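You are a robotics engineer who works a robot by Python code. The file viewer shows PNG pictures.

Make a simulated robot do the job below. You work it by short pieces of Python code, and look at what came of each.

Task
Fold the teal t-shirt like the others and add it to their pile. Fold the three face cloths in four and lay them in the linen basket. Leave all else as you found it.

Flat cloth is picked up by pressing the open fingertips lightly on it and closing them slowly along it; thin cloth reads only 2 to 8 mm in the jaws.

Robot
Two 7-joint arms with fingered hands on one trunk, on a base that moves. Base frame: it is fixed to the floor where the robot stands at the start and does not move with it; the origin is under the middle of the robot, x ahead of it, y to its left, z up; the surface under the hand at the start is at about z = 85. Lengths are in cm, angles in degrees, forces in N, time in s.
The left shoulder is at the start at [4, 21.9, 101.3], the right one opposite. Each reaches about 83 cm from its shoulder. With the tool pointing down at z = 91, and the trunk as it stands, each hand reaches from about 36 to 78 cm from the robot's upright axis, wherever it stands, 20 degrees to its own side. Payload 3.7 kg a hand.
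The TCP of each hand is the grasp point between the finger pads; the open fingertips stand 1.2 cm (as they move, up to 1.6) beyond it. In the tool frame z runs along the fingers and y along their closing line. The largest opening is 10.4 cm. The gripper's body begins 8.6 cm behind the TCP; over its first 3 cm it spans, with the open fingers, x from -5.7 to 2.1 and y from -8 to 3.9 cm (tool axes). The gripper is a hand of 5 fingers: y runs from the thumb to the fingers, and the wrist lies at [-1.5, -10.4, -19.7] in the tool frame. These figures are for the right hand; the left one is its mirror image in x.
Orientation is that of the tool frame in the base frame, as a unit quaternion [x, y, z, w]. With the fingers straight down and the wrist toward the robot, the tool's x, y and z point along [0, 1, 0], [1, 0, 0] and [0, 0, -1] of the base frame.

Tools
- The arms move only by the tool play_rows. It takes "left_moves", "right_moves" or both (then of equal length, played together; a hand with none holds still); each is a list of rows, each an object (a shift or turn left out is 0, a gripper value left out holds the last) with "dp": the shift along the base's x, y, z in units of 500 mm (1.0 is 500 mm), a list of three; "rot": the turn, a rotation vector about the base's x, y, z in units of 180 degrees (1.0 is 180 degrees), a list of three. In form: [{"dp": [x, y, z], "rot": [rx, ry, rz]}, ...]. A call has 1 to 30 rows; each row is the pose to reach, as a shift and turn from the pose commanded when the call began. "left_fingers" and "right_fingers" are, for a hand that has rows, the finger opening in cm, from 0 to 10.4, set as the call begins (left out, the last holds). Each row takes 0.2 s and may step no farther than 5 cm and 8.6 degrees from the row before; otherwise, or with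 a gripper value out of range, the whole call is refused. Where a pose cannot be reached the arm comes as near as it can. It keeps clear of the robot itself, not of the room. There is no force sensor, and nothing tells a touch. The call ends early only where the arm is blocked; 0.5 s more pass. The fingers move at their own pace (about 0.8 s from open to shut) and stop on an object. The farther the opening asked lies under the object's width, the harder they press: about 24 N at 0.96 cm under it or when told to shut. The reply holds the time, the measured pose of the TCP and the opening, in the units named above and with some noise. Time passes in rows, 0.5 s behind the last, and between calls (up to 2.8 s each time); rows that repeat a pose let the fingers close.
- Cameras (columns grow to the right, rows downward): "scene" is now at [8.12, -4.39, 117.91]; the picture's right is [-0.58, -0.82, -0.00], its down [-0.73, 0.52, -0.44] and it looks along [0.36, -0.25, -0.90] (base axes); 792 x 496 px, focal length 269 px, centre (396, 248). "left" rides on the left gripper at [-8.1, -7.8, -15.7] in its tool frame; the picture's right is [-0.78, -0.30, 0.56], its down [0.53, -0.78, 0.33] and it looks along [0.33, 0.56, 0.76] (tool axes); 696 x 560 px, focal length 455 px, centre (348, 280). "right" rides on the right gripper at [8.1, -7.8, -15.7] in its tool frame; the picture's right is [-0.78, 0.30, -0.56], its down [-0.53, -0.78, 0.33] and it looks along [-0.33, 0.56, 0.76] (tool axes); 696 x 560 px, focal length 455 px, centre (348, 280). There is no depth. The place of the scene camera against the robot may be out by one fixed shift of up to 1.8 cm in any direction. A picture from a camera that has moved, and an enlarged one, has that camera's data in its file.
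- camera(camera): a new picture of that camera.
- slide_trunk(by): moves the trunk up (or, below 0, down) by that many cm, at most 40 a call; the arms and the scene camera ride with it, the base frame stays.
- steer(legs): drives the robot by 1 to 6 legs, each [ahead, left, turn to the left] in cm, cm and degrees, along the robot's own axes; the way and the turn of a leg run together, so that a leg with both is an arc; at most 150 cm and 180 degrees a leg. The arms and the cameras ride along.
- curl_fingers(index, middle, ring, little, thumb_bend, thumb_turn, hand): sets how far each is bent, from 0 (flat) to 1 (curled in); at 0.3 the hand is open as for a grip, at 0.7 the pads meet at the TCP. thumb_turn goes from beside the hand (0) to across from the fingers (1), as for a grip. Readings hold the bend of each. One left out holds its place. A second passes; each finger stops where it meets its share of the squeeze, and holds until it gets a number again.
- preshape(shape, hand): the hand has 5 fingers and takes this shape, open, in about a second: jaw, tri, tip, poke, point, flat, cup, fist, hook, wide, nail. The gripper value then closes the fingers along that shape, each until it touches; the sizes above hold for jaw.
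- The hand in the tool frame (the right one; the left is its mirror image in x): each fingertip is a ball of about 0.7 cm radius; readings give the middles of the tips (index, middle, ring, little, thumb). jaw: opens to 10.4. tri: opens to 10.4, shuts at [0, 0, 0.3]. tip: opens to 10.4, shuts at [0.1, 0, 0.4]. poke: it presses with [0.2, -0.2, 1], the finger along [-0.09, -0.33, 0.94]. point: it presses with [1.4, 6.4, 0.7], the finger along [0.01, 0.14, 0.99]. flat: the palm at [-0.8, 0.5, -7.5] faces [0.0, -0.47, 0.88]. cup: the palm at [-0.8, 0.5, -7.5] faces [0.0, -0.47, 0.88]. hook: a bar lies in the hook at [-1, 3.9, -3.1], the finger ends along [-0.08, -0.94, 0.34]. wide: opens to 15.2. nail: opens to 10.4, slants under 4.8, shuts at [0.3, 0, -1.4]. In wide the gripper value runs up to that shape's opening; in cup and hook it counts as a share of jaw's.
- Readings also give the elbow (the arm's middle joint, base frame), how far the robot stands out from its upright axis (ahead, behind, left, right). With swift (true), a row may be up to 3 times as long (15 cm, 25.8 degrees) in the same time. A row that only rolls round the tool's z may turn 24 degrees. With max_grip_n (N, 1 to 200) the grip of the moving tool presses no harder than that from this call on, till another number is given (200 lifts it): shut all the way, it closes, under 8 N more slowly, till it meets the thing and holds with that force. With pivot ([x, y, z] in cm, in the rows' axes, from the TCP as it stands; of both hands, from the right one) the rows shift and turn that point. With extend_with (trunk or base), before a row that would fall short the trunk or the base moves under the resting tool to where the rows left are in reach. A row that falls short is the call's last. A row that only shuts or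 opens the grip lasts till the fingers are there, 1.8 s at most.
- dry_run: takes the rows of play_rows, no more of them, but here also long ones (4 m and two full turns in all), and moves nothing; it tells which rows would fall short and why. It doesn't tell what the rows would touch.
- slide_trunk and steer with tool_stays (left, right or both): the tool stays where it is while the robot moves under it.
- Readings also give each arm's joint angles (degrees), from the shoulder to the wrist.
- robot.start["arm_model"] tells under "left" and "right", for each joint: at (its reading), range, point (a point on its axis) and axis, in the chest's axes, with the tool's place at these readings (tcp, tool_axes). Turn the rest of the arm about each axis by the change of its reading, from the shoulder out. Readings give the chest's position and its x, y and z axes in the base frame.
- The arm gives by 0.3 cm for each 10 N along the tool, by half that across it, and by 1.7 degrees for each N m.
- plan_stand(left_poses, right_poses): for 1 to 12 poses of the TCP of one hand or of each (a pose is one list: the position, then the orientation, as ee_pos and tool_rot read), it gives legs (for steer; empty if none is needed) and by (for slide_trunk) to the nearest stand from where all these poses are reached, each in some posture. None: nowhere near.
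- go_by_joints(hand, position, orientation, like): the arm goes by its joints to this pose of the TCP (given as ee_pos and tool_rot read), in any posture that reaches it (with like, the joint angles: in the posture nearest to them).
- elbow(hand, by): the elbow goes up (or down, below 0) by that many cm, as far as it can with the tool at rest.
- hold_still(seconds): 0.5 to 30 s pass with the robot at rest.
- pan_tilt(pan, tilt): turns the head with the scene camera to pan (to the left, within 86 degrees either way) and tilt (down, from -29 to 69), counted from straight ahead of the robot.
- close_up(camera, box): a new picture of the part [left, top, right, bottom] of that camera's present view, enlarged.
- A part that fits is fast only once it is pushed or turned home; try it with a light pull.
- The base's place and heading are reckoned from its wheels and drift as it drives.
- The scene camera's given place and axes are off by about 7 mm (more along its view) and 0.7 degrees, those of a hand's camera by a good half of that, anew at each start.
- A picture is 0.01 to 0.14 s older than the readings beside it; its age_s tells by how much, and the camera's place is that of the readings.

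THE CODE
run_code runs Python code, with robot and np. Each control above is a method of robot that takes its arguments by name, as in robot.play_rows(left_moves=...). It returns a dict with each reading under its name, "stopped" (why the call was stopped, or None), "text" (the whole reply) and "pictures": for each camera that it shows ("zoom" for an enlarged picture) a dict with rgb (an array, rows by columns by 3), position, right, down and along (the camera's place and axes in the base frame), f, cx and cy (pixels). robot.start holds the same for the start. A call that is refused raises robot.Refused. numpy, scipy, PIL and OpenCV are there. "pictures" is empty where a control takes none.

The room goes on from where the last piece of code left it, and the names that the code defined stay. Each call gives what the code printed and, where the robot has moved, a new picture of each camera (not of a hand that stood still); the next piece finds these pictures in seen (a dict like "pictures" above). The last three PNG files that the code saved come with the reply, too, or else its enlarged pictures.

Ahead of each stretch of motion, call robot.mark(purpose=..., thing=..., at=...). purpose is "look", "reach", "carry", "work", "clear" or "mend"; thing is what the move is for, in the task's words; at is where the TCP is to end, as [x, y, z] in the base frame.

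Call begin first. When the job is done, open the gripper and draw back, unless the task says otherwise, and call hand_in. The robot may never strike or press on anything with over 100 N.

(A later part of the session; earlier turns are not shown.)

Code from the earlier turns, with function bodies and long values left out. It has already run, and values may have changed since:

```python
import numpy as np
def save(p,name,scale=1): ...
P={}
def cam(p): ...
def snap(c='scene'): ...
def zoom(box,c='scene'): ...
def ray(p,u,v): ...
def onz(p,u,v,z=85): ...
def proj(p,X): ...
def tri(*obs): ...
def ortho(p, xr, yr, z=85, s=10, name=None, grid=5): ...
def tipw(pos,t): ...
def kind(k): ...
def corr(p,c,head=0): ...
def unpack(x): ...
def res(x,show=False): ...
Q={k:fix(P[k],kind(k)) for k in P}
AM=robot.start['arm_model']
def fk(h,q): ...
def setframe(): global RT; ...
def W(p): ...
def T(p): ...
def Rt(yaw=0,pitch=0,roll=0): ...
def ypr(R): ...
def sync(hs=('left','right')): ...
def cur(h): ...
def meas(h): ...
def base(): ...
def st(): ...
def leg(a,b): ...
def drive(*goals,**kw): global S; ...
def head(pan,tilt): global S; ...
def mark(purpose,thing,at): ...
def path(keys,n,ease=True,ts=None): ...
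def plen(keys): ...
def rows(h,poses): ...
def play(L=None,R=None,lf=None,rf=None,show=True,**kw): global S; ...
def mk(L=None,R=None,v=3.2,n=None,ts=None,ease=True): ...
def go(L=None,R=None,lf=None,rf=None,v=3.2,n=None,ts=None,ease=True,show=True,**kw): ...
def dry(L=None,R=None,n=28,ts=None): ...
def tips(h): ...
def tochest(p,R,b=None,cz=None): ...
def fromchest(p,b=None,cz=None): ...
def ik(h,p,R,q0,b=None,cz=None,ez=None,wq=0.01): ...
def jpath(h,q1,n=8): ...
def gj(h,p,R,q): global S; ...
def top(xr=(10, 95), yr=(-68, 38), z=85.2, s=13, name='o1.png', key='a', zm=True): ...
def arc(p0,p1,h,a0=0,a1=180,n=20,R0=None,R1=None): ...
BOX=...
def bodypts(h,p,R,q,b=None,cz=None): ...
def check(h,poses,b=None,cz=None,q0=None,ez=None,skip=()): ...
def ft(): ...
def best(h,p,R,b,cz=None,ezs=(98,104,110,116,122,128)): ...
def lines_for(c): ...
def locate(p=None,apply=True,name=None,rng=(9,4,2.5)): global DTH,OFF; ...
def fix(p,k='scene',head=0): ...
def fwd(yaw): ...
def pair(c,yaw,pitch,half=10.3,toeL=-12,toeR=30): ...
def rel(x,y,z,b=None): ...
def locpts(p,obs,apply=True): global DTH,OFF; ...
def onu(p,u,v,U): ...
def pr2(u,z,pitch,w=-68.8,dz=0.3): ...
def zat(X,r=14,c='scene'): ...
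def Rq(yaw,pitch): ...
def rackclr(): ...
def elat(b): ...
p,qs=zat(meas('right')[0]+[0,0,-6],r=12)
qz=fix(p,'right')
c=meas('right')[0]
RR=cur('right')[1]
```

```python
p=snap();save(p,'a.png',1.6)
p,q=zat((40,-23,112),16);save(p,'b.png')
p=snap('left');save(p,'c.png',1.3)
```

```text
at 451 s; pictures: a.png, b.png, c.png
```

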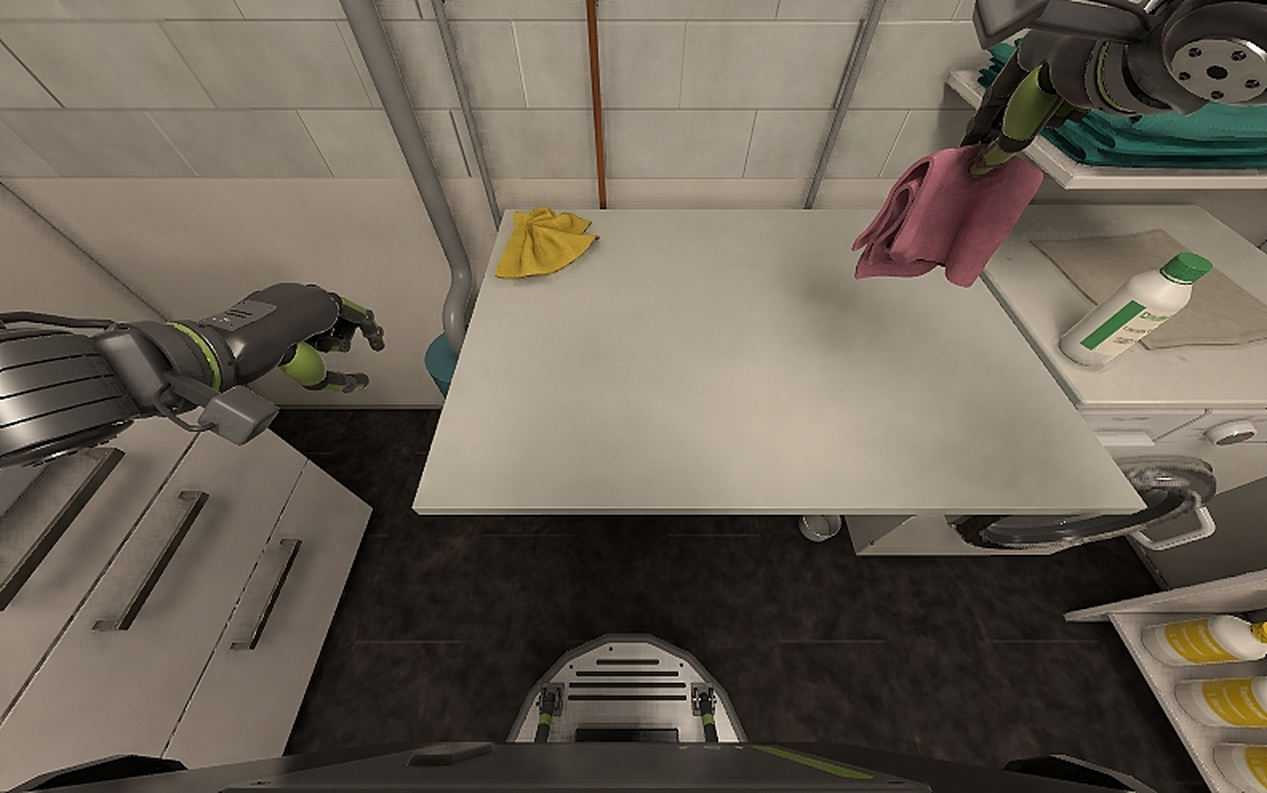

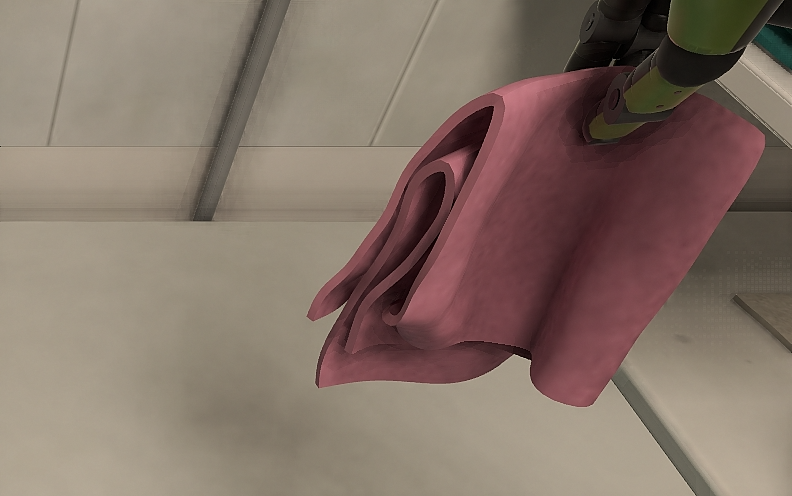

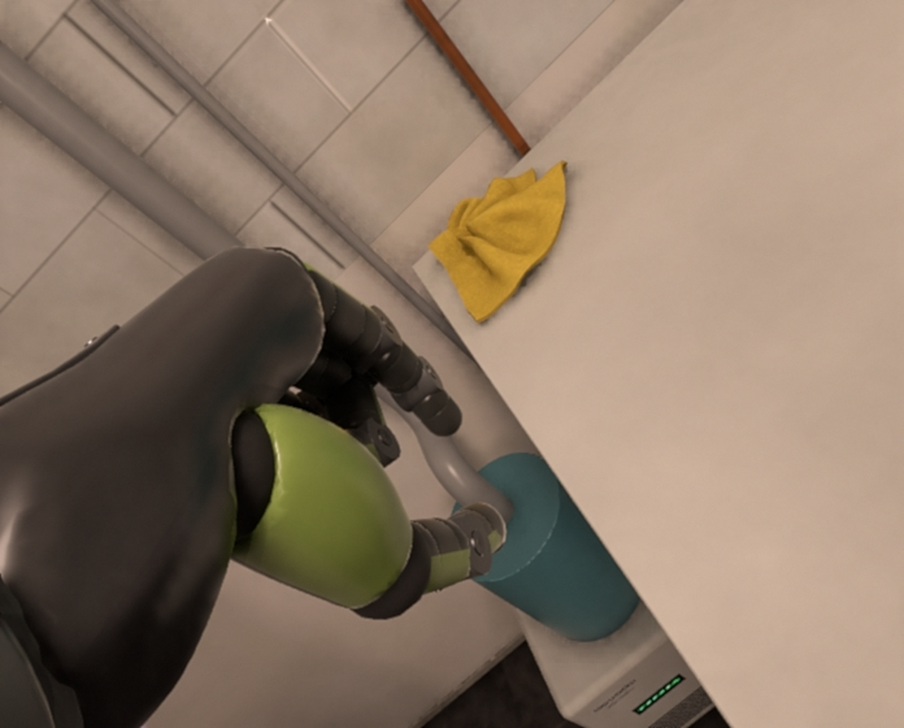

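```python
print(BOX)
print(AM['left']['range'],AM['right']['range'])
print('right')
for yaw,pt,z in[(-16,22,121),(0,22,121),(10,22,120),(10,22,118),(0,28,120)]:
    check('right',[((38,-6,z),Rt(yaw,pt))])
print('left low elbow')
q0=check('left',[(cur('left')[0],cur('left')[1])],ez=105)
for yaw,pt,rl in[(25,10,-70),(40,10,-70),(40,0,-70),(40,10,-60),(50,0,-65),(25,20,-65)]:
    check('left',[((37,12,106),Rt(yaw*.5,15,-40)),((39,-2,105.5),Rt(yaw,pt,rl))],q0=q0)
print('left as is')
for yaw,pt,rl in[(25,10,-70),(40,10,-70),(40,0,-70),(40,10,-60),(50,0,-65)]:
    check('left',[((37,12,106),Rt(yaw*.5,15,-40)),((39,-2,105.5),Rt(yaw,pt,rl))])
```

```text
{'shelf': ([54, -84.2, 108], [92, -53.3, 109.7]), 'pile': ([54.5, -83, 109.6], [90, -53.5, 117]), 'bshelf': ([70, -138, 108], [92, -85, 110]), 'wall': ([92, -200, 0], [100, 100, 250]), 'bottle': ([41, -76, 85], [51.5, -66, 102]), 'rack': ([-76, -155, 0], [20, -120.5, 165]), 'table': ([18.3, -61.6, 82], [87.5, 33.4, 85]), 'washer': ([34, -125, 0], [90, -63.5, 85]), 'pipe1': ([87, -36.5, 80], [92, -32.5, 200]), 'pipe2': ([86, 9, 80], [92, 13, 200]), 'bfront': ([71.3, -137.3, 110], [72, -85.8, 117.1]), 'bleft': ([71.3, -86.4, 110], [91.4, -85.8, 117.1]), 'bright': ([71.3, -137.4, 110], [91.4, -136.8, 117.1]), 'bback': ([90.7, -137.3, 110], [91.4, -85.8, 117.1]), 'towel': ([25, -160, 80], [80, -149, 138])}
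[[-66.0, 170.0], [-23.0, 147.0], [-147.0, 147.0], [2.0, 144.0], [-164.0, 164.0], [-115.0, 115.0], [-172.0, 172.0]] [[-66.0, 170.0], [-23.0, 147.0], [-147.0, 147.0], [2.0, 144.0], [-164.0, 164.0], [-115.0, 115.0], [-172.0, 172.0]]
right
right [ 38  -6 121] [-16.  22.  -0.] q [97, 31, -72, 114, 43, -109, 81] err 0.0 lim 6 el [17, -30, 126] (np.float64(35.5), 'elbow', 'table')
right [ 38  -6 121] [ 0. 22.  0.] q [95, 39, -69, 117, 47, -93, 69] err 0.0 lim 22 el [15, -34, 125] (np.float64(34.4), 'elbow', 'table')
right [ 38  -6 120] [10. 22.  0.] q [91, 44, -66, 118, 50, -83, 60] err 0.0 lim 26 el [14, -37, 124] (np.float64(32.9), 'elbow', 'table')
right [ 38  -6 118] [10. 22.  0.] q [87, 44, -65, 120, 47, -83, 60] err 0.0 lim 24 el [14, -37, 122] (np.float64(31.0), 'elbow', 'table')
right [ 38  -6 120] [ 0. 28.  0.] q [89, 40, -67, 123, 37, -93, 71] err 0.0 lim 21 el [15, -35, 123] (np.float64(31.9), 'elbow', 'table')
left low elbow
left [ 27.  33. 104.] [-15.  20.  -0.] q [139, 92, -147, 140, 40, -43, 55] err 0.09 lim 0 el [-9, 60, 121] (np.float64(24.0), 'thumbbase', 'table')
left [ 37  12 106] [ 12.5  15.  -40. ] q [97, 47, -110, 124, 18, -53, 132] err 0.0 lim 20 el [12, 50, 124] (np.float64(24.0), 'thumbbase', 'table')
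left [ 39.   -2.  105.5] [ 25.  10. -70.] q [74, 25, -98, 110, -12, -63, 164] err 0.0 lim 8 el [18, 39, 114] (np.float64(18.2), 'palm', 'table')
left [ 37  12 106] [ 20.  15. -40.] q [98, 43, -110, 126, 18, -64, 139] err 0.0 lim 18 el [14, 48, 125] (np.float64(24.0), 'thumbbase', 'table')
left [ 39.   -2.  105.5] [ 40.  10. -70.] q [75, 15, -100, 109, -10, -85, 167] err 0.0 lim 5 el [19, 34, 114] (np.float64(18.2), 'palm', 'table')
left [ 37  12 106] [ 20.  15. -40.] q [98, 43, -110, 126, 18, -64, 139] err 0.0 lim 18 el [14, 48, 125] (np.float64(24.0), 'thumbbase', 'table')
left [ 39.   -2.  105.5] [ 40.  -0. -70.] q [76, 16, -98, 110, -1, -82, 172] err 0.0 lim 0 el [19, 35, 115] (np.float64(18.1), 'palm', 'table')
left [ 37  12 106] [ 20.  15. -40.] q [98, 43, -110, 126, 18, -64, 139] err 0.0 lim 18 el [14, 48, 125] (np.float64(24.0), 'thumbbase', 'table')
left [ 39.   -2.  105.5] [ 40.  10. -60.] q [83, 12, -102, 108, 6, -88, 164] err 0.0 lim 8 el [21, 33, 118] (np.float64(20.1), 'palm', 'table')
left [ 37  12 106] [ 25.  15. -40.] q [100, 39, -112, 126, 19, -71, 144] err 0.0 lim 18 el [15, 46, 126] (np.float64(24.0), 'thumbbase', 'table')
left [ 39.   -2.  105.5] [ 50.  -0. -65.] q [78, 9, -97, 106, 7, -96, 172] err 0.0 lim 0 el [20, 31, 116] (np.float64(19.1), 'palm', 'table')
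left [ 37  12 106] [ 12.5  15.  -40. ] q [97, 47, -110, 124, 18, -53, 132] err 0.0 lim 20 el [12, 50, 124] (np.float64(24.0), 'thumbbase', 'table')
left [ 39.   -2.  105.5] [ 25.  20. -65.] q [77, 22, -102, 110, -15, -68, 159] err 0.0 lim 13 el [19, 38, 115] (np.float64(18.2), 'wrist', 'table')
left as is
left [ 37  12 106] [ 12.5  15.  -40. ] q [39, 33, -40, 124, 21, -70, 79] err 0.0 lim 20 el [8, 44, 102] (np.float64(16.7), 'elbow', 'table')
left [ 39.   -2.  105.5] [ 25.  10. -70.] q [25, 6, -41, 110, -10, -50, 99] err 0.0 lim 29 el [4, 30, 94] (np.float64(10.8), 'elbow', 'table')
left [ 37  12 106] [ 20.  15. -40.] q [37, 28, -39, 126, 11, -79, 82] err 0.0 lim 18 el [8, 41, 100] (np.float64(14.0), 'elbow', 'table')
left [ 39.   -2.  105.5] [ 40.  10. -70.] q [27, 2, -50, 109, -33, -65, 117] err 0.0 lim 25 el [5, 27, 95] (np.float64(10.2), 'elbow', 'table')
left [ 37  12 106] [ 20.  15. -40.] q [37, 28, -39, 126, 11, -79, 82] err 0.0 lim 18 el [8, 41, 100] (np.float64(14.0), 'elbow', 'table')
left [ 39.   -2.  105.5] [ 40.  -0. -70.] q [27, 0, -46, 110, -25, -69, 116] err 0.0 lim 23 el [5, 26, 95] (np.float64(10.3), 'elbow', 'table')
left [ 37  12 106] [ 20.  15. -40.] q [37, 28, -39, 126, 11, -79, 82] err 0.0 lim 18 el [8, 41, 100] (np.float64(14.0), 'elbow', 'table')
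left [ 39.   -2.  105.5] [ 40.  10. -60.] q [34, 1, -52, 109, -26, -78, 110] err 0.0 lim 24 el [8, 27, 96] (np.float64(9.4), 'elbow', 'table')
left [ 37  12 106] [ 25.  15. -40.] q [36, 24, -40, 126, 5, -84, 85] err 0.0 lim 18 el [8, 40, 99] (np.float64(12.7), 'elbow', 'table')
left [ 39.   -2.  105.5] [ 50.  -0. -65.] q [33, -4, -52, 106, -31, -84, 122] err 0.0 lim 19 el [8, 24, 96] (np.float64(9.7), 'elbow', 'table')
at 451 s; pictures: none, as the robot has not moved
```

```python
RL=Rt(32,10,-66)
print(np.round(RL.as_matrix(),2))
tgt=np.array([39.9,-3.4,105.5]);pre=tgt-7*RL.apply([0,0,1]);print(pre)
LP=[((33,18,106),Rt(8,16,-33)),(pre,RL)]
RP=[((38,-17,120),Rt(-10,22)),((38,-7,120),Rt(-4,22))]
dry(L=LP,R=RP,n=18)
dry(L=LP+[(tgt,RL)],n=24)
check('left',LP+[(tgt,RL)])
```

```text
[[-0.08  0.84  0.54]
 [ 0.43  0.52 -0.74]
 [-0.9   0.17 -0.4 ]]
[ 36.09198466   1.76111944 108.3039018 ]
every row is in reach
left fingertips at the last pose, as now bent (base frame): [[37.2, 8.2, 108.6], [32.1, 10.4, 109.5], [31.0, 11.5, 108.3], [30.3, 12.3, 107.4], [34.0, 5.7, 107.9]]
right fingertips at the last pose, as now bent (base frame): [[40.2, -0.2, 120.0], [39.3, -1.7, 119.7], [35.8, -3.6, 126.0], [35.6, -4.8, 126.3], [37.6, -1.1, 119.3]]
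every row is in reach
left fingertips at the last pose, as now bent (base frame): [[41.7, 3.6, 105.8], [36.6, 5.8, 106.7], [35.5, 6.9, 105.5], [34.8, 7.7, 104.6], [38.5, 1.1, 105.1]]
left [ 33  18 106] [  8.  16. -33.] q [35, 46, -34, 133, 31, -70, 74] err 0.0 lim 11 el [4, 50, 104] (np.float64(23.5), 'elbow', 'table')
left [ 36.1   1.8 108.3] [ 32.  10. -66.] q [27, 9, -44, 122, -16, -69, 102] err 0.0 lim 22 el [5, 31, 95] (np.float64(10.5), 'elbow', 'table')
left [ 39.9  -3.4 105.5] [ 32.  10. -66.] q [29, 1, -47, 107, -21, -61, 106] err 0.0 lim 24 el [6, 27, 95] (np.float64(9.8), 'elbow', 'table')
at 451 s; pictures: scene
```

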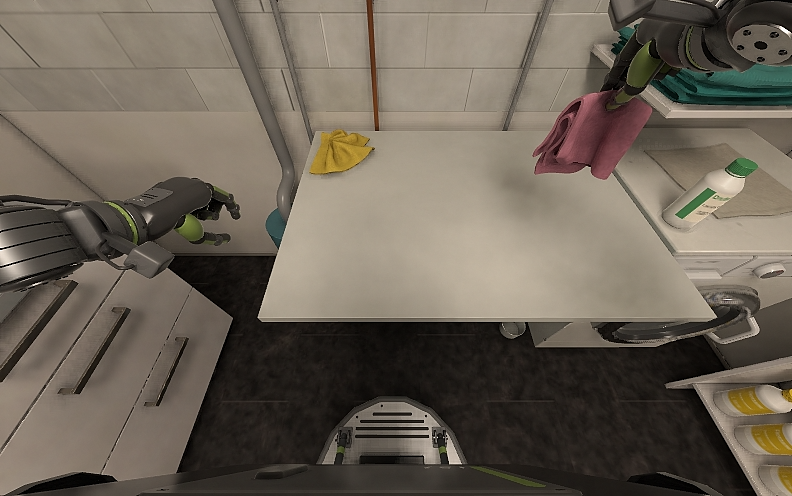

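```python
pre=np.array([35.5,4.0,106.6])
LP=[((32.5,19,105.5),Rt(8,16,-33)),(pre,RL)]
mark('mend','pink face cloth',pre)
go(L=LP,R=RP,n=16)
pl=snap('left');ql=fix(pl,'left');save(pl,'c.png',1.3)
p,q=zat((39,-3,108),13);save(p,'b.png');P['m1']=p;Q['m1']=q
```

```text
t 455.9 stopped None base [-14.6   6.   -0. ] chest z 122.3
  left [ 35.4    3.91 106.71] cmd [ 35.5   4.  106.6] [ 32.1   9.9 -65.8] gap 2.92 elbow [ 2. 32. 94.] q [21.1, 10.9, -41.0, 125.6, -15.4, -65.9, 99.8]
  right [ 37.92  -6.69 120.  ] cmd [ 38.  -7. 120.] [-3.9 22.  -0.2] gap 2.7 elbow [ 16. -34. 124.] q [91.5, 37.7, -66.3, 119.1, 43.5, -99.0, 71.0]
at 456 s; pictures: scene, right, left, c.png, b.png
```

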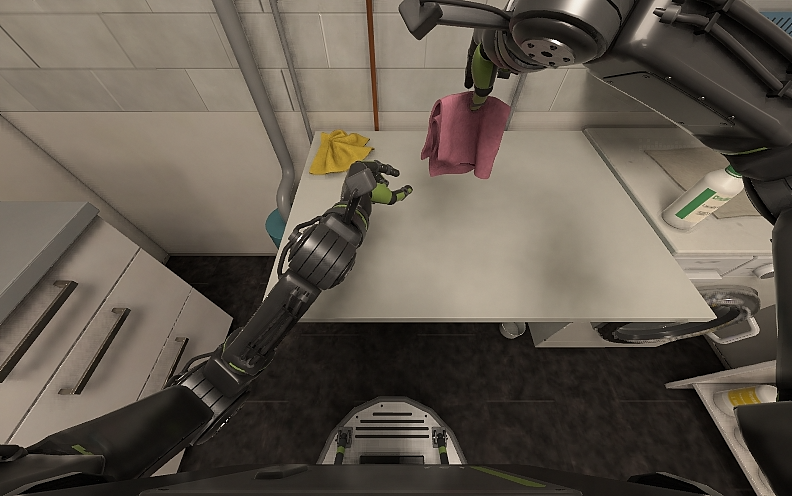

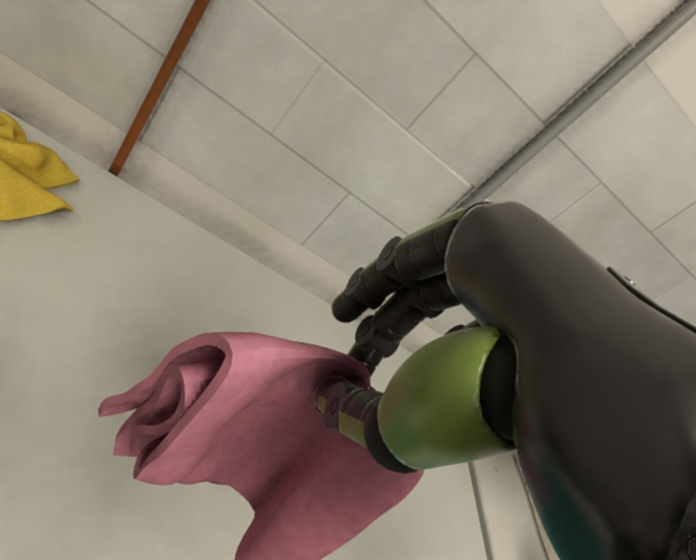

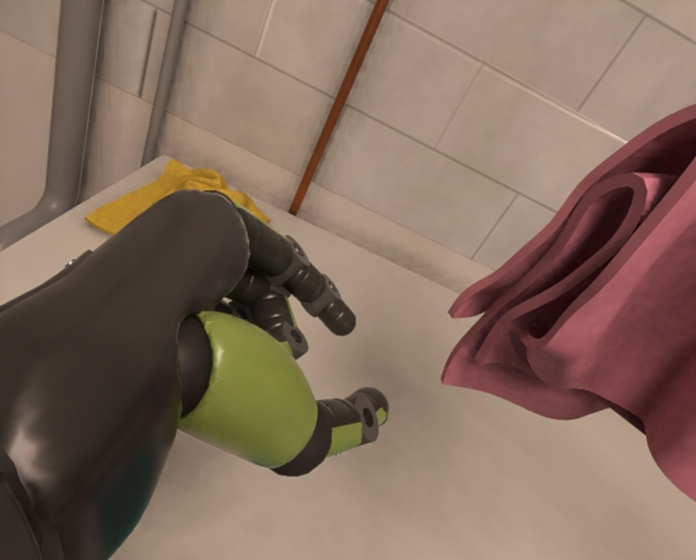

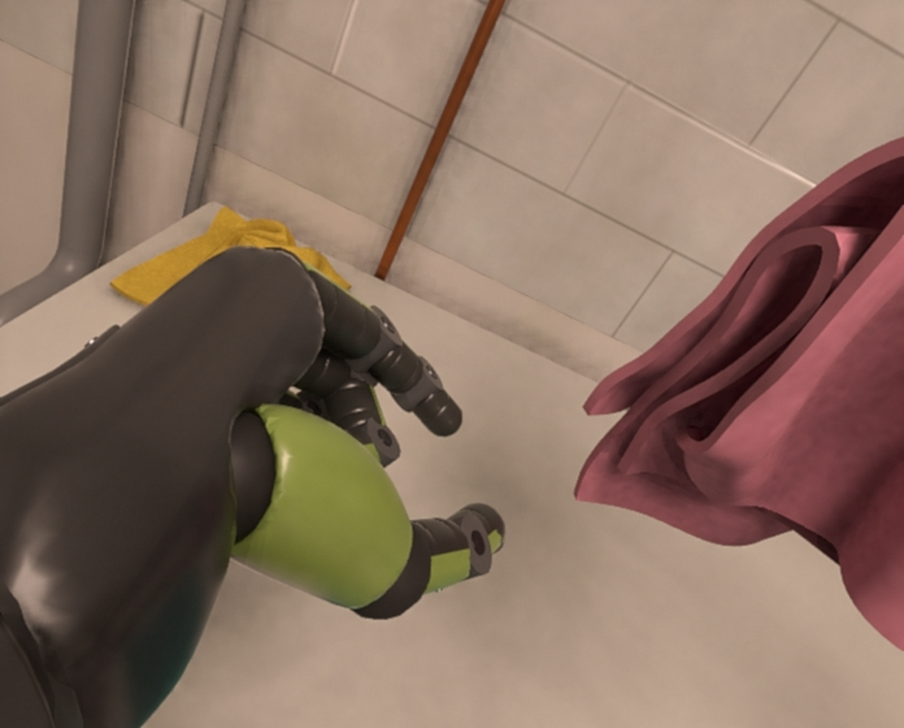

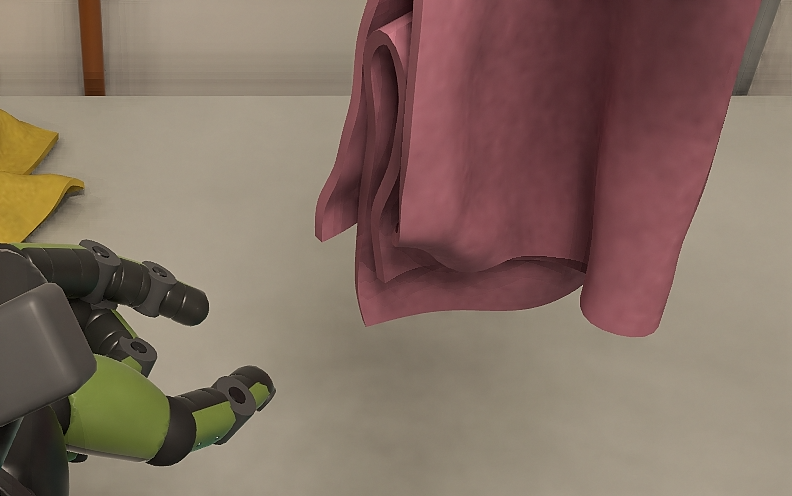

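```python
q=Q['m1']
print('c2',tri((q,363,324),(ql,442.5,381)))
print('c1',tri((q,319,238),(ql,451,316)))
print('c3',tri((q,380,280),(ql,478,362)))
print('idx',tri((q,190,305),(ql,339,319)),'th',tri((q,255,385),(ql,370,406)));ft()
# edges of c2
def along(q1,p1,q2,pts):
    best=None
    for a,b in zip(pts[:-1],pts[1:]):
        for t in np.linspace(0,1,30):
            u=np.array(a)*(1-t)+np.array(b)*t;X,e=tri((q1,*p1),(q2,*u))
            if best is None or e[0]<best[1][0]: best=(X,e,np.round(u))
    return best
side=[(442.5,381),(446,360),(462,342),(490,310),(520,280),(570,220)]
for p1 in[(357,275),(360,220),(364,170)]: print('side',along(q,p1,ql,side))
bot=[(442.5,382),(470,389),(495,395),(520,407),(545,416),(570,419),(605,408)]
for p1 in[(400,317),(440,310),(500,310),(545,304)]: print('bot',along(q,p1,ql,bot))
```

```text
c2 (array([ 39.6,  -2.1, 104.3]), [0.11, 0.11])
c1 (array([ 39.1,  -0.1, 108.6]), [0.06, 0.06])
c3 (array([ 38.6,  -2.4, 107.2]), [0.07, 0.07])
idx (array([ 38.8,   4.6, 105.9]), [0.11, 0.11]) th (array([ 35.1,   2.2, 105.1]), [0.01, 0.01])
   left 2.92 [[-0.03, 2.02, 0.35], [0.87, -0.34, -4.76], [-0.08, -2.08, 0.32]] [[37.28, 4.7, 106.94], [32.45, 7.61, 107.8], [33.84, 2.56, 106.29]]
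   right 2.7 [[0.68, 3.14, 0.78], [-0.84, 0.57, 0.62], [0.0, -1.04, 0.36]] [[41.16, -6.23, 120.45], [38.62, -7.58, 119.64], [37.09, -6.63, 119.28]]
side (array([ 40.1,  -1.8, 106.1]), [0.01, 0.01], array([453., 353.]))
side (array([ 39.4,  -1.5, 109.1]), [0.01, 0.01], array([482., 319.]))
side (array([ 38.7,  -1.4, 111.5]), [0.0, 0.0], array([513., 287.]))
bot (array([ 43.8,  -4.4, 101.2]), [0.02, 0.02], array([442., 382.]))
bot (array([ 45. ,  -6.3, 100.5]), [0.0, 0.0], array([461., 387.]))
bot (array([ 39.4,  -7.3, 105.1]), [0.07, 0.07], array([533., 412.]))
bot (array([ 72.2, -19.6,  79.1]), [0.02, 0.02], array([442., 382.]))
at 456 s; pictures: none, as the robot has not moved
```

```python
pr=snap('right');qr=fix(pr,'right')
for nm,X in[('c2',(39.6,-2.1,104.3)),('c1',(39.1,-0.1,108.6)),('c3',(38.6,-2.4,107.2))]: print(nm,np.round(proj(qr,X)))
for i in(0,4): print(np.round(proj(q,tips('left')[i])),np.round(proj(ql,tips('left')[i])))
print(q['position'],ql['position'],qr['position'])
z=zoom([70,330,290,520],'right');save(z,'a.png');P['m2']=z;Q['m2']=fix(z,'right')
```

```text
c2 [116. 456.]
c1 [105. 417.]
c3 [135. 453.]
[187. 306.] [342. 324.]
[247. 384.] [373. 408.]
[ -2.43189951   4.52764298 138.74656457] [ 20.85691831   7.902762   118.93776733] [ 25.95231783   2.68146419 131.75425981]
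at 456 s; pictures: a.png
```

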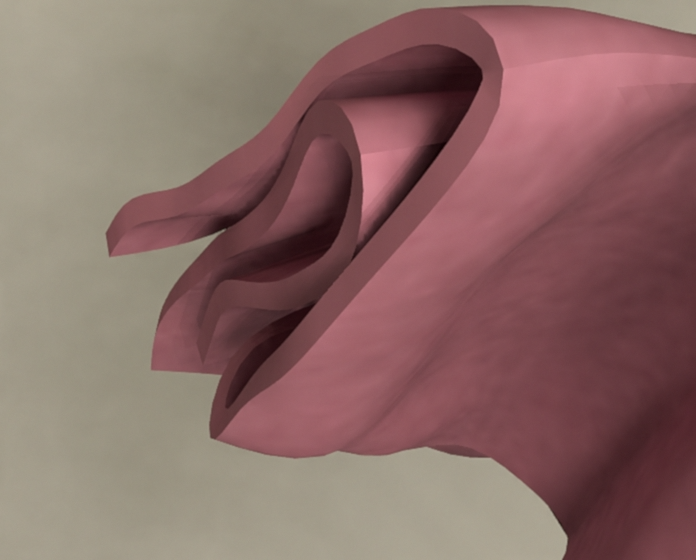

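```python
tgt=np.array([40.35,-2.8,105.3])
mark('reach','pink face cloth corner',tgt)
go(L=[((38.1,0.4,105.4),RL),(tgt,RL)],n=6)
ft()
p,q=zat((40,-3,106),9);save(p,'b.png')
pl=snap('left');z=zoom([250,230,520,480],'left');save(z,'c.png')
```

```text
t 457.9 stopped None base [-14.6   6.   -0. ] chest z 122.27
  left [ 40.32  -2.87 105.4 ] cmd [ 40.35  -2.8  105.3 ] [ 32.1   9.9 -65.8] gap 2.92 elbow [ 8. 29. 96.] q [31.4, 4.4, -48.8, 108.0, -20.0, -62.4, 109.1]
  right [ 37.91  -6.73 120.03] cmd [ 38.  -7. 120.] [-3.8 21.9 -0.1] gap 2.7 elbow [ 16. -34. 124.] q [91.6, 37.7, -66.3, 119.2, 43.6, -99.1, 71.0]
   left 2.92 [[-0.03, 2.02, 0.35], [0.87, -0.34, -4.76], [-0.08, -2.08, 0.32]] [[42.2, -2.08, 105.63], [37.37, 0.83, 106.49], [38.76, -4.23, 104.98]]
   right 2.7 [[0.68, 3.14, 0.78], [-0.84, 0.57, 0.62], [0.0, -1.04, 0.36]] [[41.15, -6.26, 120.48], [38.61, -7.62, 119.67], [37.08, -6.67, 119.31]]
at 458 s; pictures: scene, left, b.png, c.png
```

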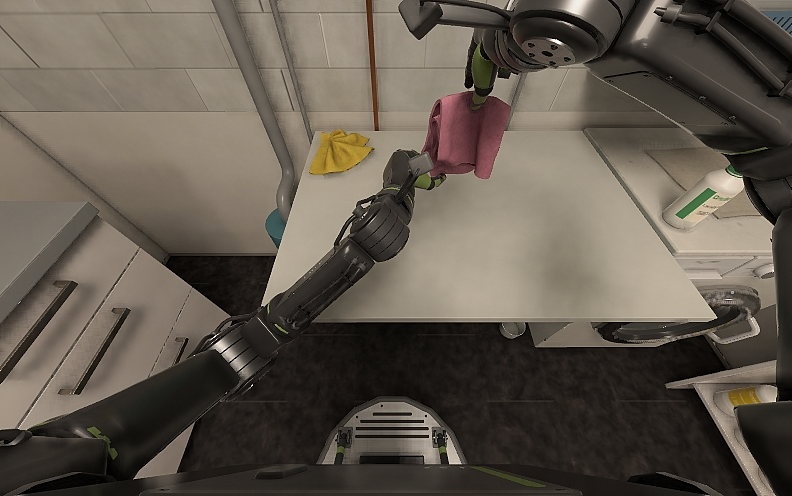

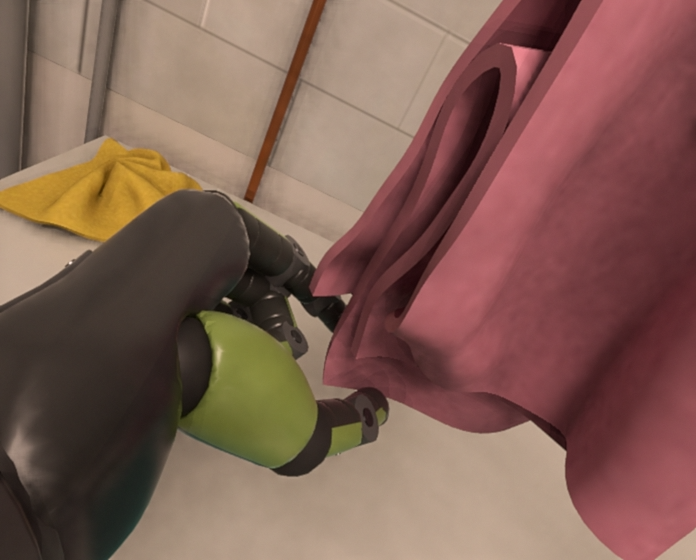

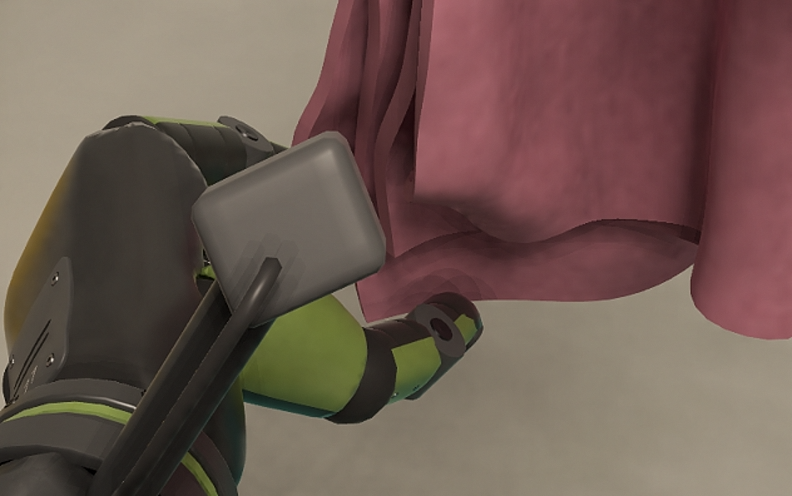

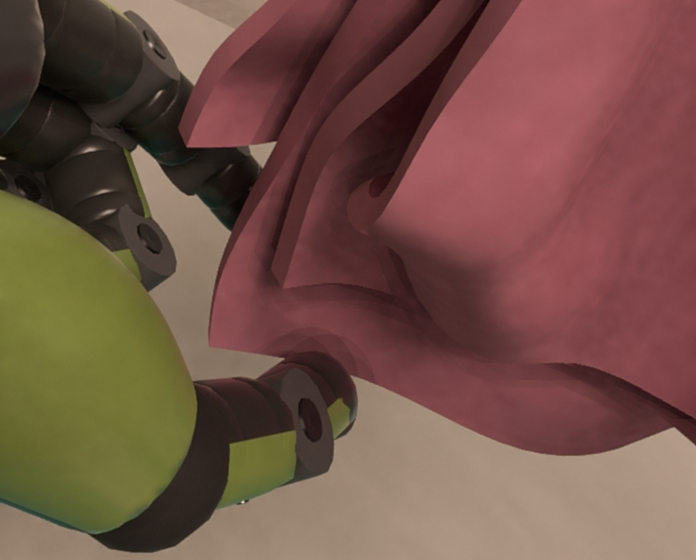

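```python
go(L=[(tgt+[0,0,0.3],RL)],lf=0,n=4,ease=False,max_grip_n=10)
ft()
p,q=zat((40,-3,106),9);save(p,'b.png')
z=zoom([250,230,520,480],'left');save(z,'c.png')
```

```text
t 460.2 stopped None base [-14.6   6.   -0. ] chest z 122.27
  left [ 40.22  -2.81 105.54] cmd [ 40.35  -2.8  105.6 ] [ 32.   10.  -65.9] gap 0.0 elbow [ 8. 29. 96.] q [31.5, 4.4, -48.6, 108.5, -19.8, -63.0, 108.7]
  right [ 37.91  -6.73 120.03] cmd [ 38.  -7. 120.] [-3.8 21.9 -0.1] gap 2.69 elbow [ 16. -34. 124.] q [91.6, 37.7, -66.3, 119.2, 43.6, -99.1, 71.0]
   left 0.0 [[-0.58, 0.16, 0.46], [0.86, -0.26, -5.1], [-0.07, -1.2, 0.26]] [[40.65, -3.32, 105.9], [37.16, 1.18, 106.78], [39.36, -3.66, 105.29]]
   right 2.69 [[0.68, 3.14, 0.78], [-0.84, 0.57, 0.62], [0.0, -1.04, 0.36]] [[41.15, -6.26, 120.48], [38.61, -7.62, 119.67], [37.08, -6.67, 119.31]]
at 461 s; pictures: scene, left, b.png, c.png
```

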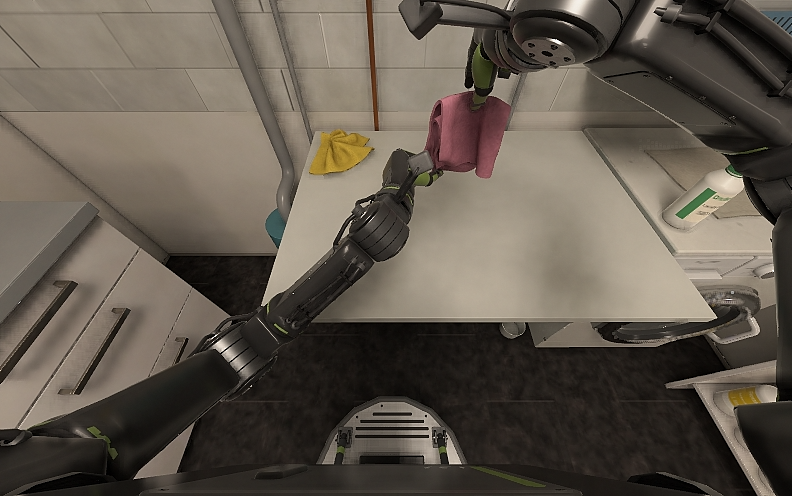

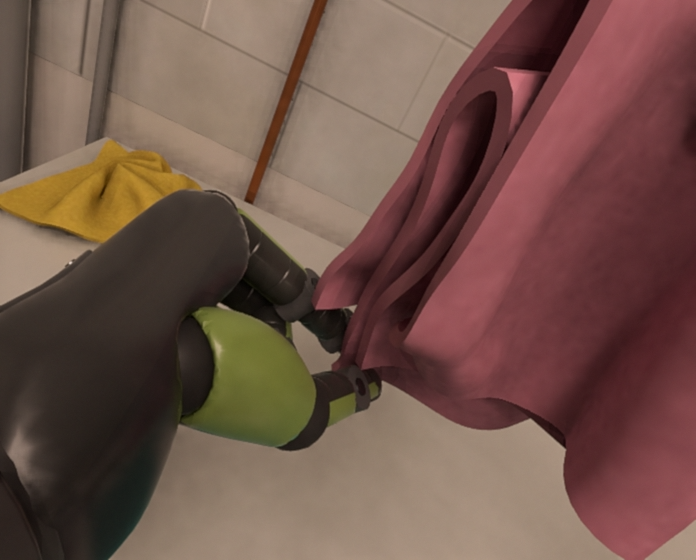

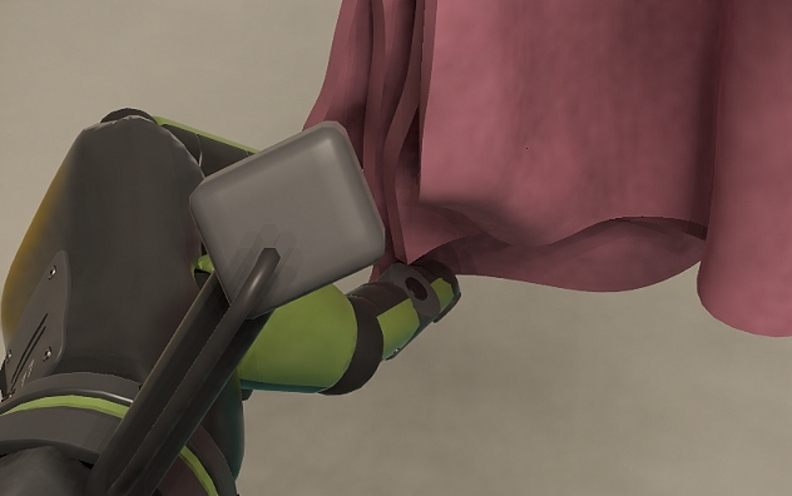

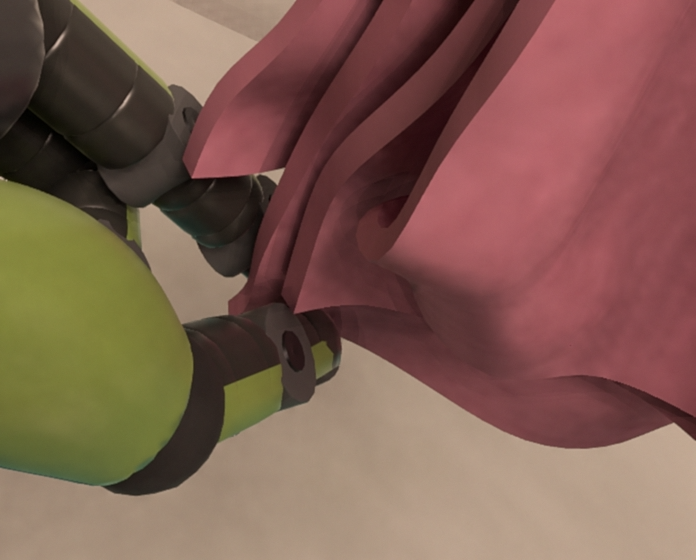

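```python
LP=[((39.3,3,110),Rt(25,13,-58)),((37.5,8.5,119.5),Rt(12,20,-42))]
RP=[((38,-7.3,118.5),Rt(-4,22)),((38,-8,116),Rt(-4,22,6))]
dry(L=LP,R=RP,n=12)
check('left',LP+[((36,6,127),Rt(5,28,-25))])
```

```text
every row is in reach
left fingertips at the last pose, as now bent (base frame): [[36.3, 13.5, 119.7], [32.9, 17.7, 123.0], [32.2, 19.3, 122.4], [31.9, 20.6, 122.0], [35.0, 13.6, 119.0]]
right fingertips at the last pose, as now bent (base frame): [[41.6, -0.9, 116.6], [39.5, -2.6, 115.6], [36.1, -5.3, 121.7], [36.0, -6.5, 121.9], [37.7, -1.9, 115.3]]
left [ 39.3   3.  110. ] [ 25.  13. -58.] q [39, 15, -44, 118, 1, -70, 97] err 0.0 lim 26 el [10, 35, 99] (np.float64(10.5), 'elbow', 'table')
left [ 37.5   8.5 119.5] [ 12.  20. -42.] q [58, 24, -38, 123, 27, -85, 79] err 0.0 lim 21 el [15, 40, 108] (np.float64(18.1), 'elbow', 'table')
left [ 36   6 127] [  5.  28. -25.] q [78, 16, -44, 118, 29, -100, 71] err 0.0 lim 15 el [20, 35, 117] (np.float64(26.2), 'elbow', 'table')
at 461 s; pictures: scene
```

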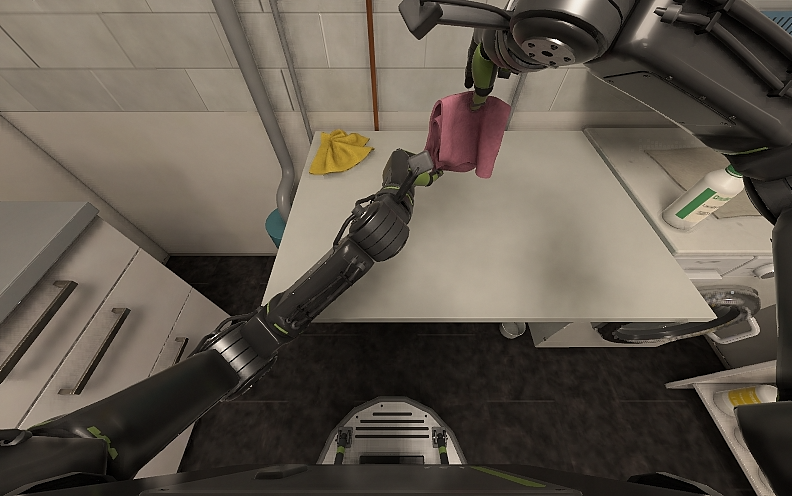

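```python
mark('mend','pink face cloth',(37.5,8.5,119.5))
go(L=LP,R=RP,n=11)
ft()
p,q=zat((38,0,112),17);save(p,'b.png')
```

```text
t 464.5 stopped None base [-14.6   6.   -0. ] chest z 122.28
  left [ 37.37   8.55 119.61] cmd [ 37.5   8.5 119.5] [ 11.8  19.9 -41.7] gap 0.0 elbow [ 16.  40. 109.] q [59.7, 25.2, -39.3, 124.2, 28.5, -85.4, 81.0]
  right [ 37.76  -7.65 116.09] cmd [ 38.  -8. 116.] [-4.2 22.1  6. ] gap 2.37 elbow [ 14. -37. 120.] q [84.0, 44.5, -65.9, 124.1, 40.2, -90.1, 74.5]
   left 0.0 [[-0.48, 0.23, 0.42], [0.77, -0.14, -5.92], [-0.06, -1.04, 0.32]] [[37.71, 7.97, 119.69], [35.02, 12.67, 123.23], [36.53, 8.11, 119.07]]
   right 2.37 [[0.68, 3.14, 0.78], [-0.84, 0.57, 0.62], [0.24, -0.84, 0.18]] [[40.98, -7.13, 116.62], [38.49, -8.48, 115.65], [37.06, -7.34, 115.63]]
at 466 s; pictures: scene, right, left, b.png
```

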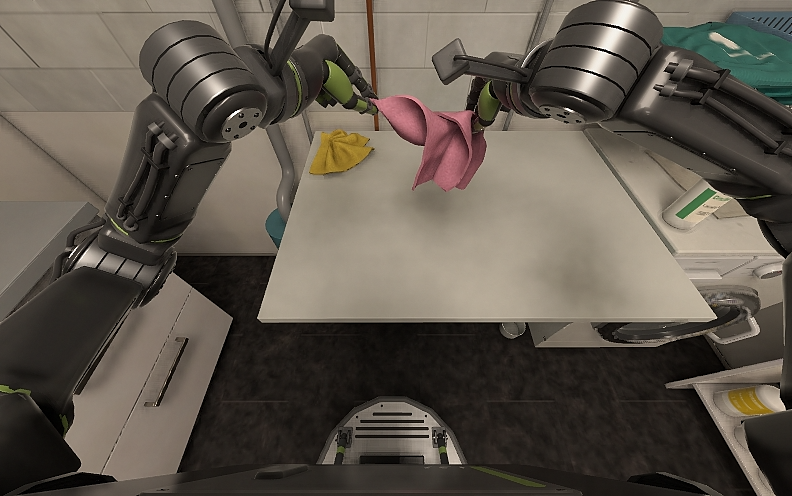

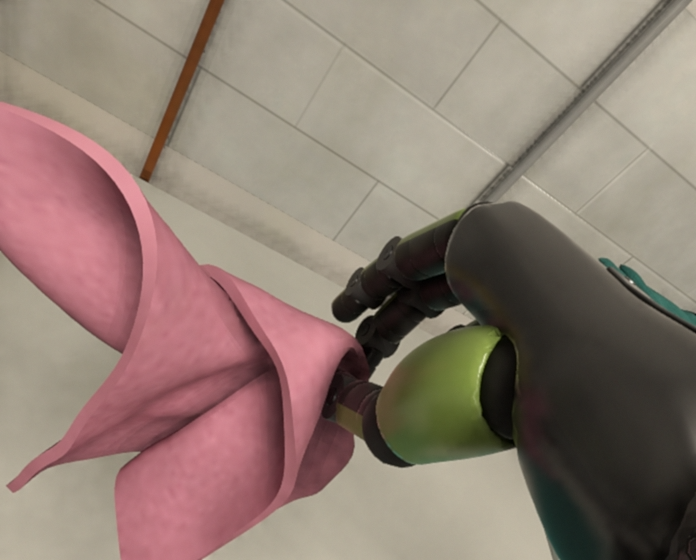

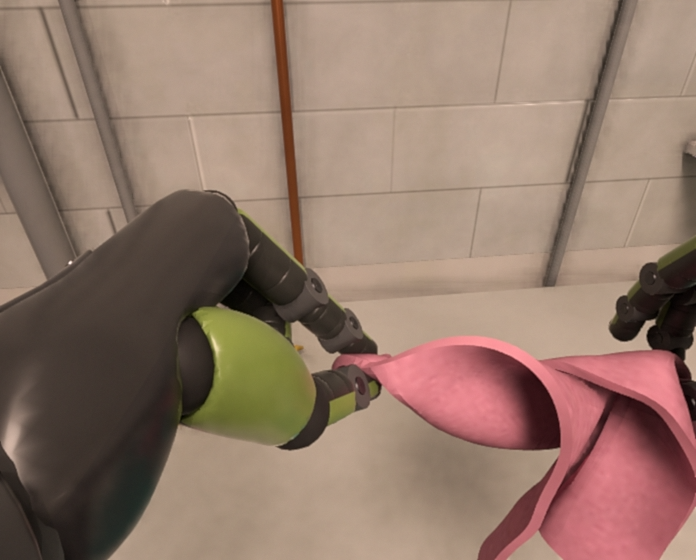

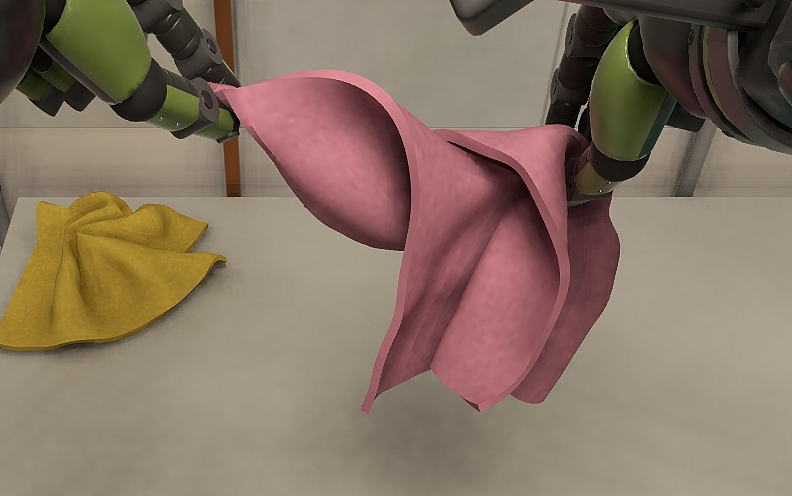

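```python
LP=[((37.7,8,123),Rt(12,23,-38)),((38,6,129),Rt(10,28,-30))]
RP=[((38,-12,118),Rt(-6,22,12)),((35.5,-22,112),Rt(-15,16,38))]
check('left',LP);check('right',RP+[((36,-6,105),Rt(-25,10,62))])
dry(L=LP,R=RP,n=12)
```

```text
left [ 37.7   8.  123. ] [ 12.  23. -38.] q [67, 22, -41, 121, 28, -90, 79] err 0.0 lim 23 el [17, 39, 112] (np.float64(21.5), 'elbow', 'table')
left [ 38   6 129] [ 10.  28. -30.] q [80, 16, -44, 114, 28, -97, 75] err 0.0 lim 18 el [20, 35, 118] (np.float64(27.3), 'elbow', 'table')
right [ 38 -12 118] [-6. 22. 12.] q [82, 54, -61, 123, 46, -81, 71] err 0.0 lim 21 el [9, -41, 121] (np.float64(30.7), 'elbow', 'table')
right [ 35.5 -22.  112. ] [-15.  16.  38.] q [70, 85, -67, 123, 59, -35, 76] err 0.0 lim 21 el [-6, -47, 122] (np.float64(28.4), 'fing', 'shelf')
right [ 36  -6 105] [-25.  10.  62.] q [32, 55, -47, 128, 7, -44, 121] err 0.0 lim 16 el [1, -41, 107] (np.float64(19.3), 'palm', 'table')
every row is in reach
left fingertips at the last pose, as now bent (base frame): [[37.1, 11.2, 129.1], [33.3, 14.4, 133.2], [32.6, 16.1, 132.8], [32.3, 17.3, 132.5], [36.0, 11.2, 128.4]]
right fingertips at the last pose, as now bent (base frame): [[41.2, -15.5, 112.8], [38.9, -16.5, 111.3], [36.0, -21.9, 115.4], [35.9, -23.1, 115.0], [37.4, -15.7, 111.8]]
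at 466 s; pictures: scene
```

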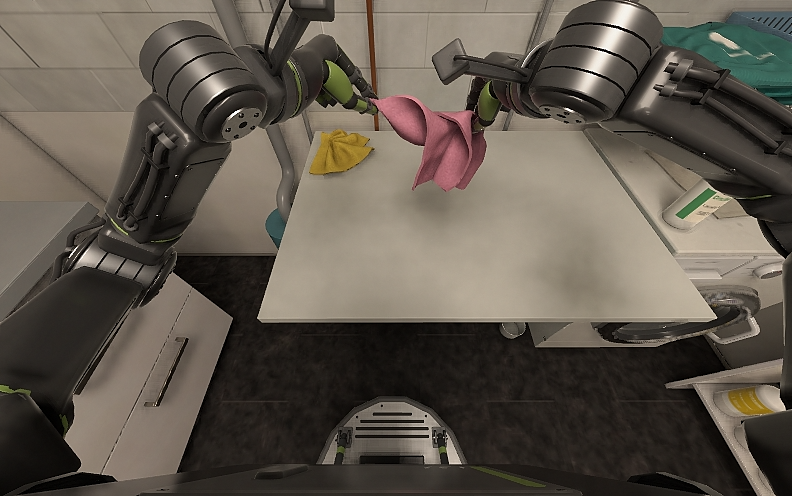

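```python
RP=[((37.8,-10.5,117.3),Rt(-5,22,10)),((36.5,-15,114),Rt(-12,18,30)),((35.5,-15,109),Rt(-20,13,50))]
LP=[((37.6,8.3,120.5),Rt(12,21,-41)),((37.8,7.5,124.5),Rt(11,24,-36)),((38,6,129),Rt(10,28,-30))]
mark('mend','pink face cloth',(35.5,-15,109))
go(L=LP,R=RP,rf=5,n=12)
S=robot.preshape(shape='tip',hand='right');st();ft()
p,q=zat((38,4,110),24);save(p,'b.png')
```

```text
t 468.4 stopped None base [-14.6   6.   -0. ] chest z 122.29
  left [ 37.95   5.93 129.01] cmd [ 38.   6. 129.] [  9.6  27.7 -29.9] gap 0.0 elbow [ 20.  36. 118.] q [80.1, 16.1, -44.0, 114.5, 29.0, -98.3, 75.1]
  right [ 35.2  -14.89 109.03] cmd [ 35.5 -15.  109. ] [-20.2  12.8  49.9] gap 5.07 elbow [ -3. -46. 118.] q [48.8, 76.9, -54.0, 129.5, 32.0, -36.5, 106.8]
t 469.5 stopped None base [-14.6   6.   -0. ] chest z 122.29
  left [ 37.95   5.95 129.01] cmd [ 38.   6. 129.] [  9.6  27.7 -29.9] gap 0.0 elbow [ 20.  36. 118.] q [80.1, 16.1, -44.0, 114.5, 29.0, -98.2, 75.1]
  right [ 35.2  -14.87 109.04] cmd [ 35.5 -15.  109. ] [-20.   12.8  49.9] gap 10.21 elbow [ -3. -46. 118.] q [48.8, 76.9, -54.0, 129.5, 32.1, -36.5, 106.7]
   left 0.0 [[-0.48, 0.23, 0.42], [0.77, -0.14, -5.92], [0.01, -1.05, 0.34]] [[38.31, 5.38, 129.01], [35.05, 9.14, 133.15], [37.2, 5.66, 128.26]]
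   right 10.21 [[-0.06, 5.59, 0.32], [-0.93, -0.44, -4.44], [0.0, -5.92, 0.22]] [[40.44, -16.55, 110.03], [32.98, -18.31, 111.04], [29.86, -12.74, 107.59]]
at 470 s; pictures: scene, right, left, b.png
```

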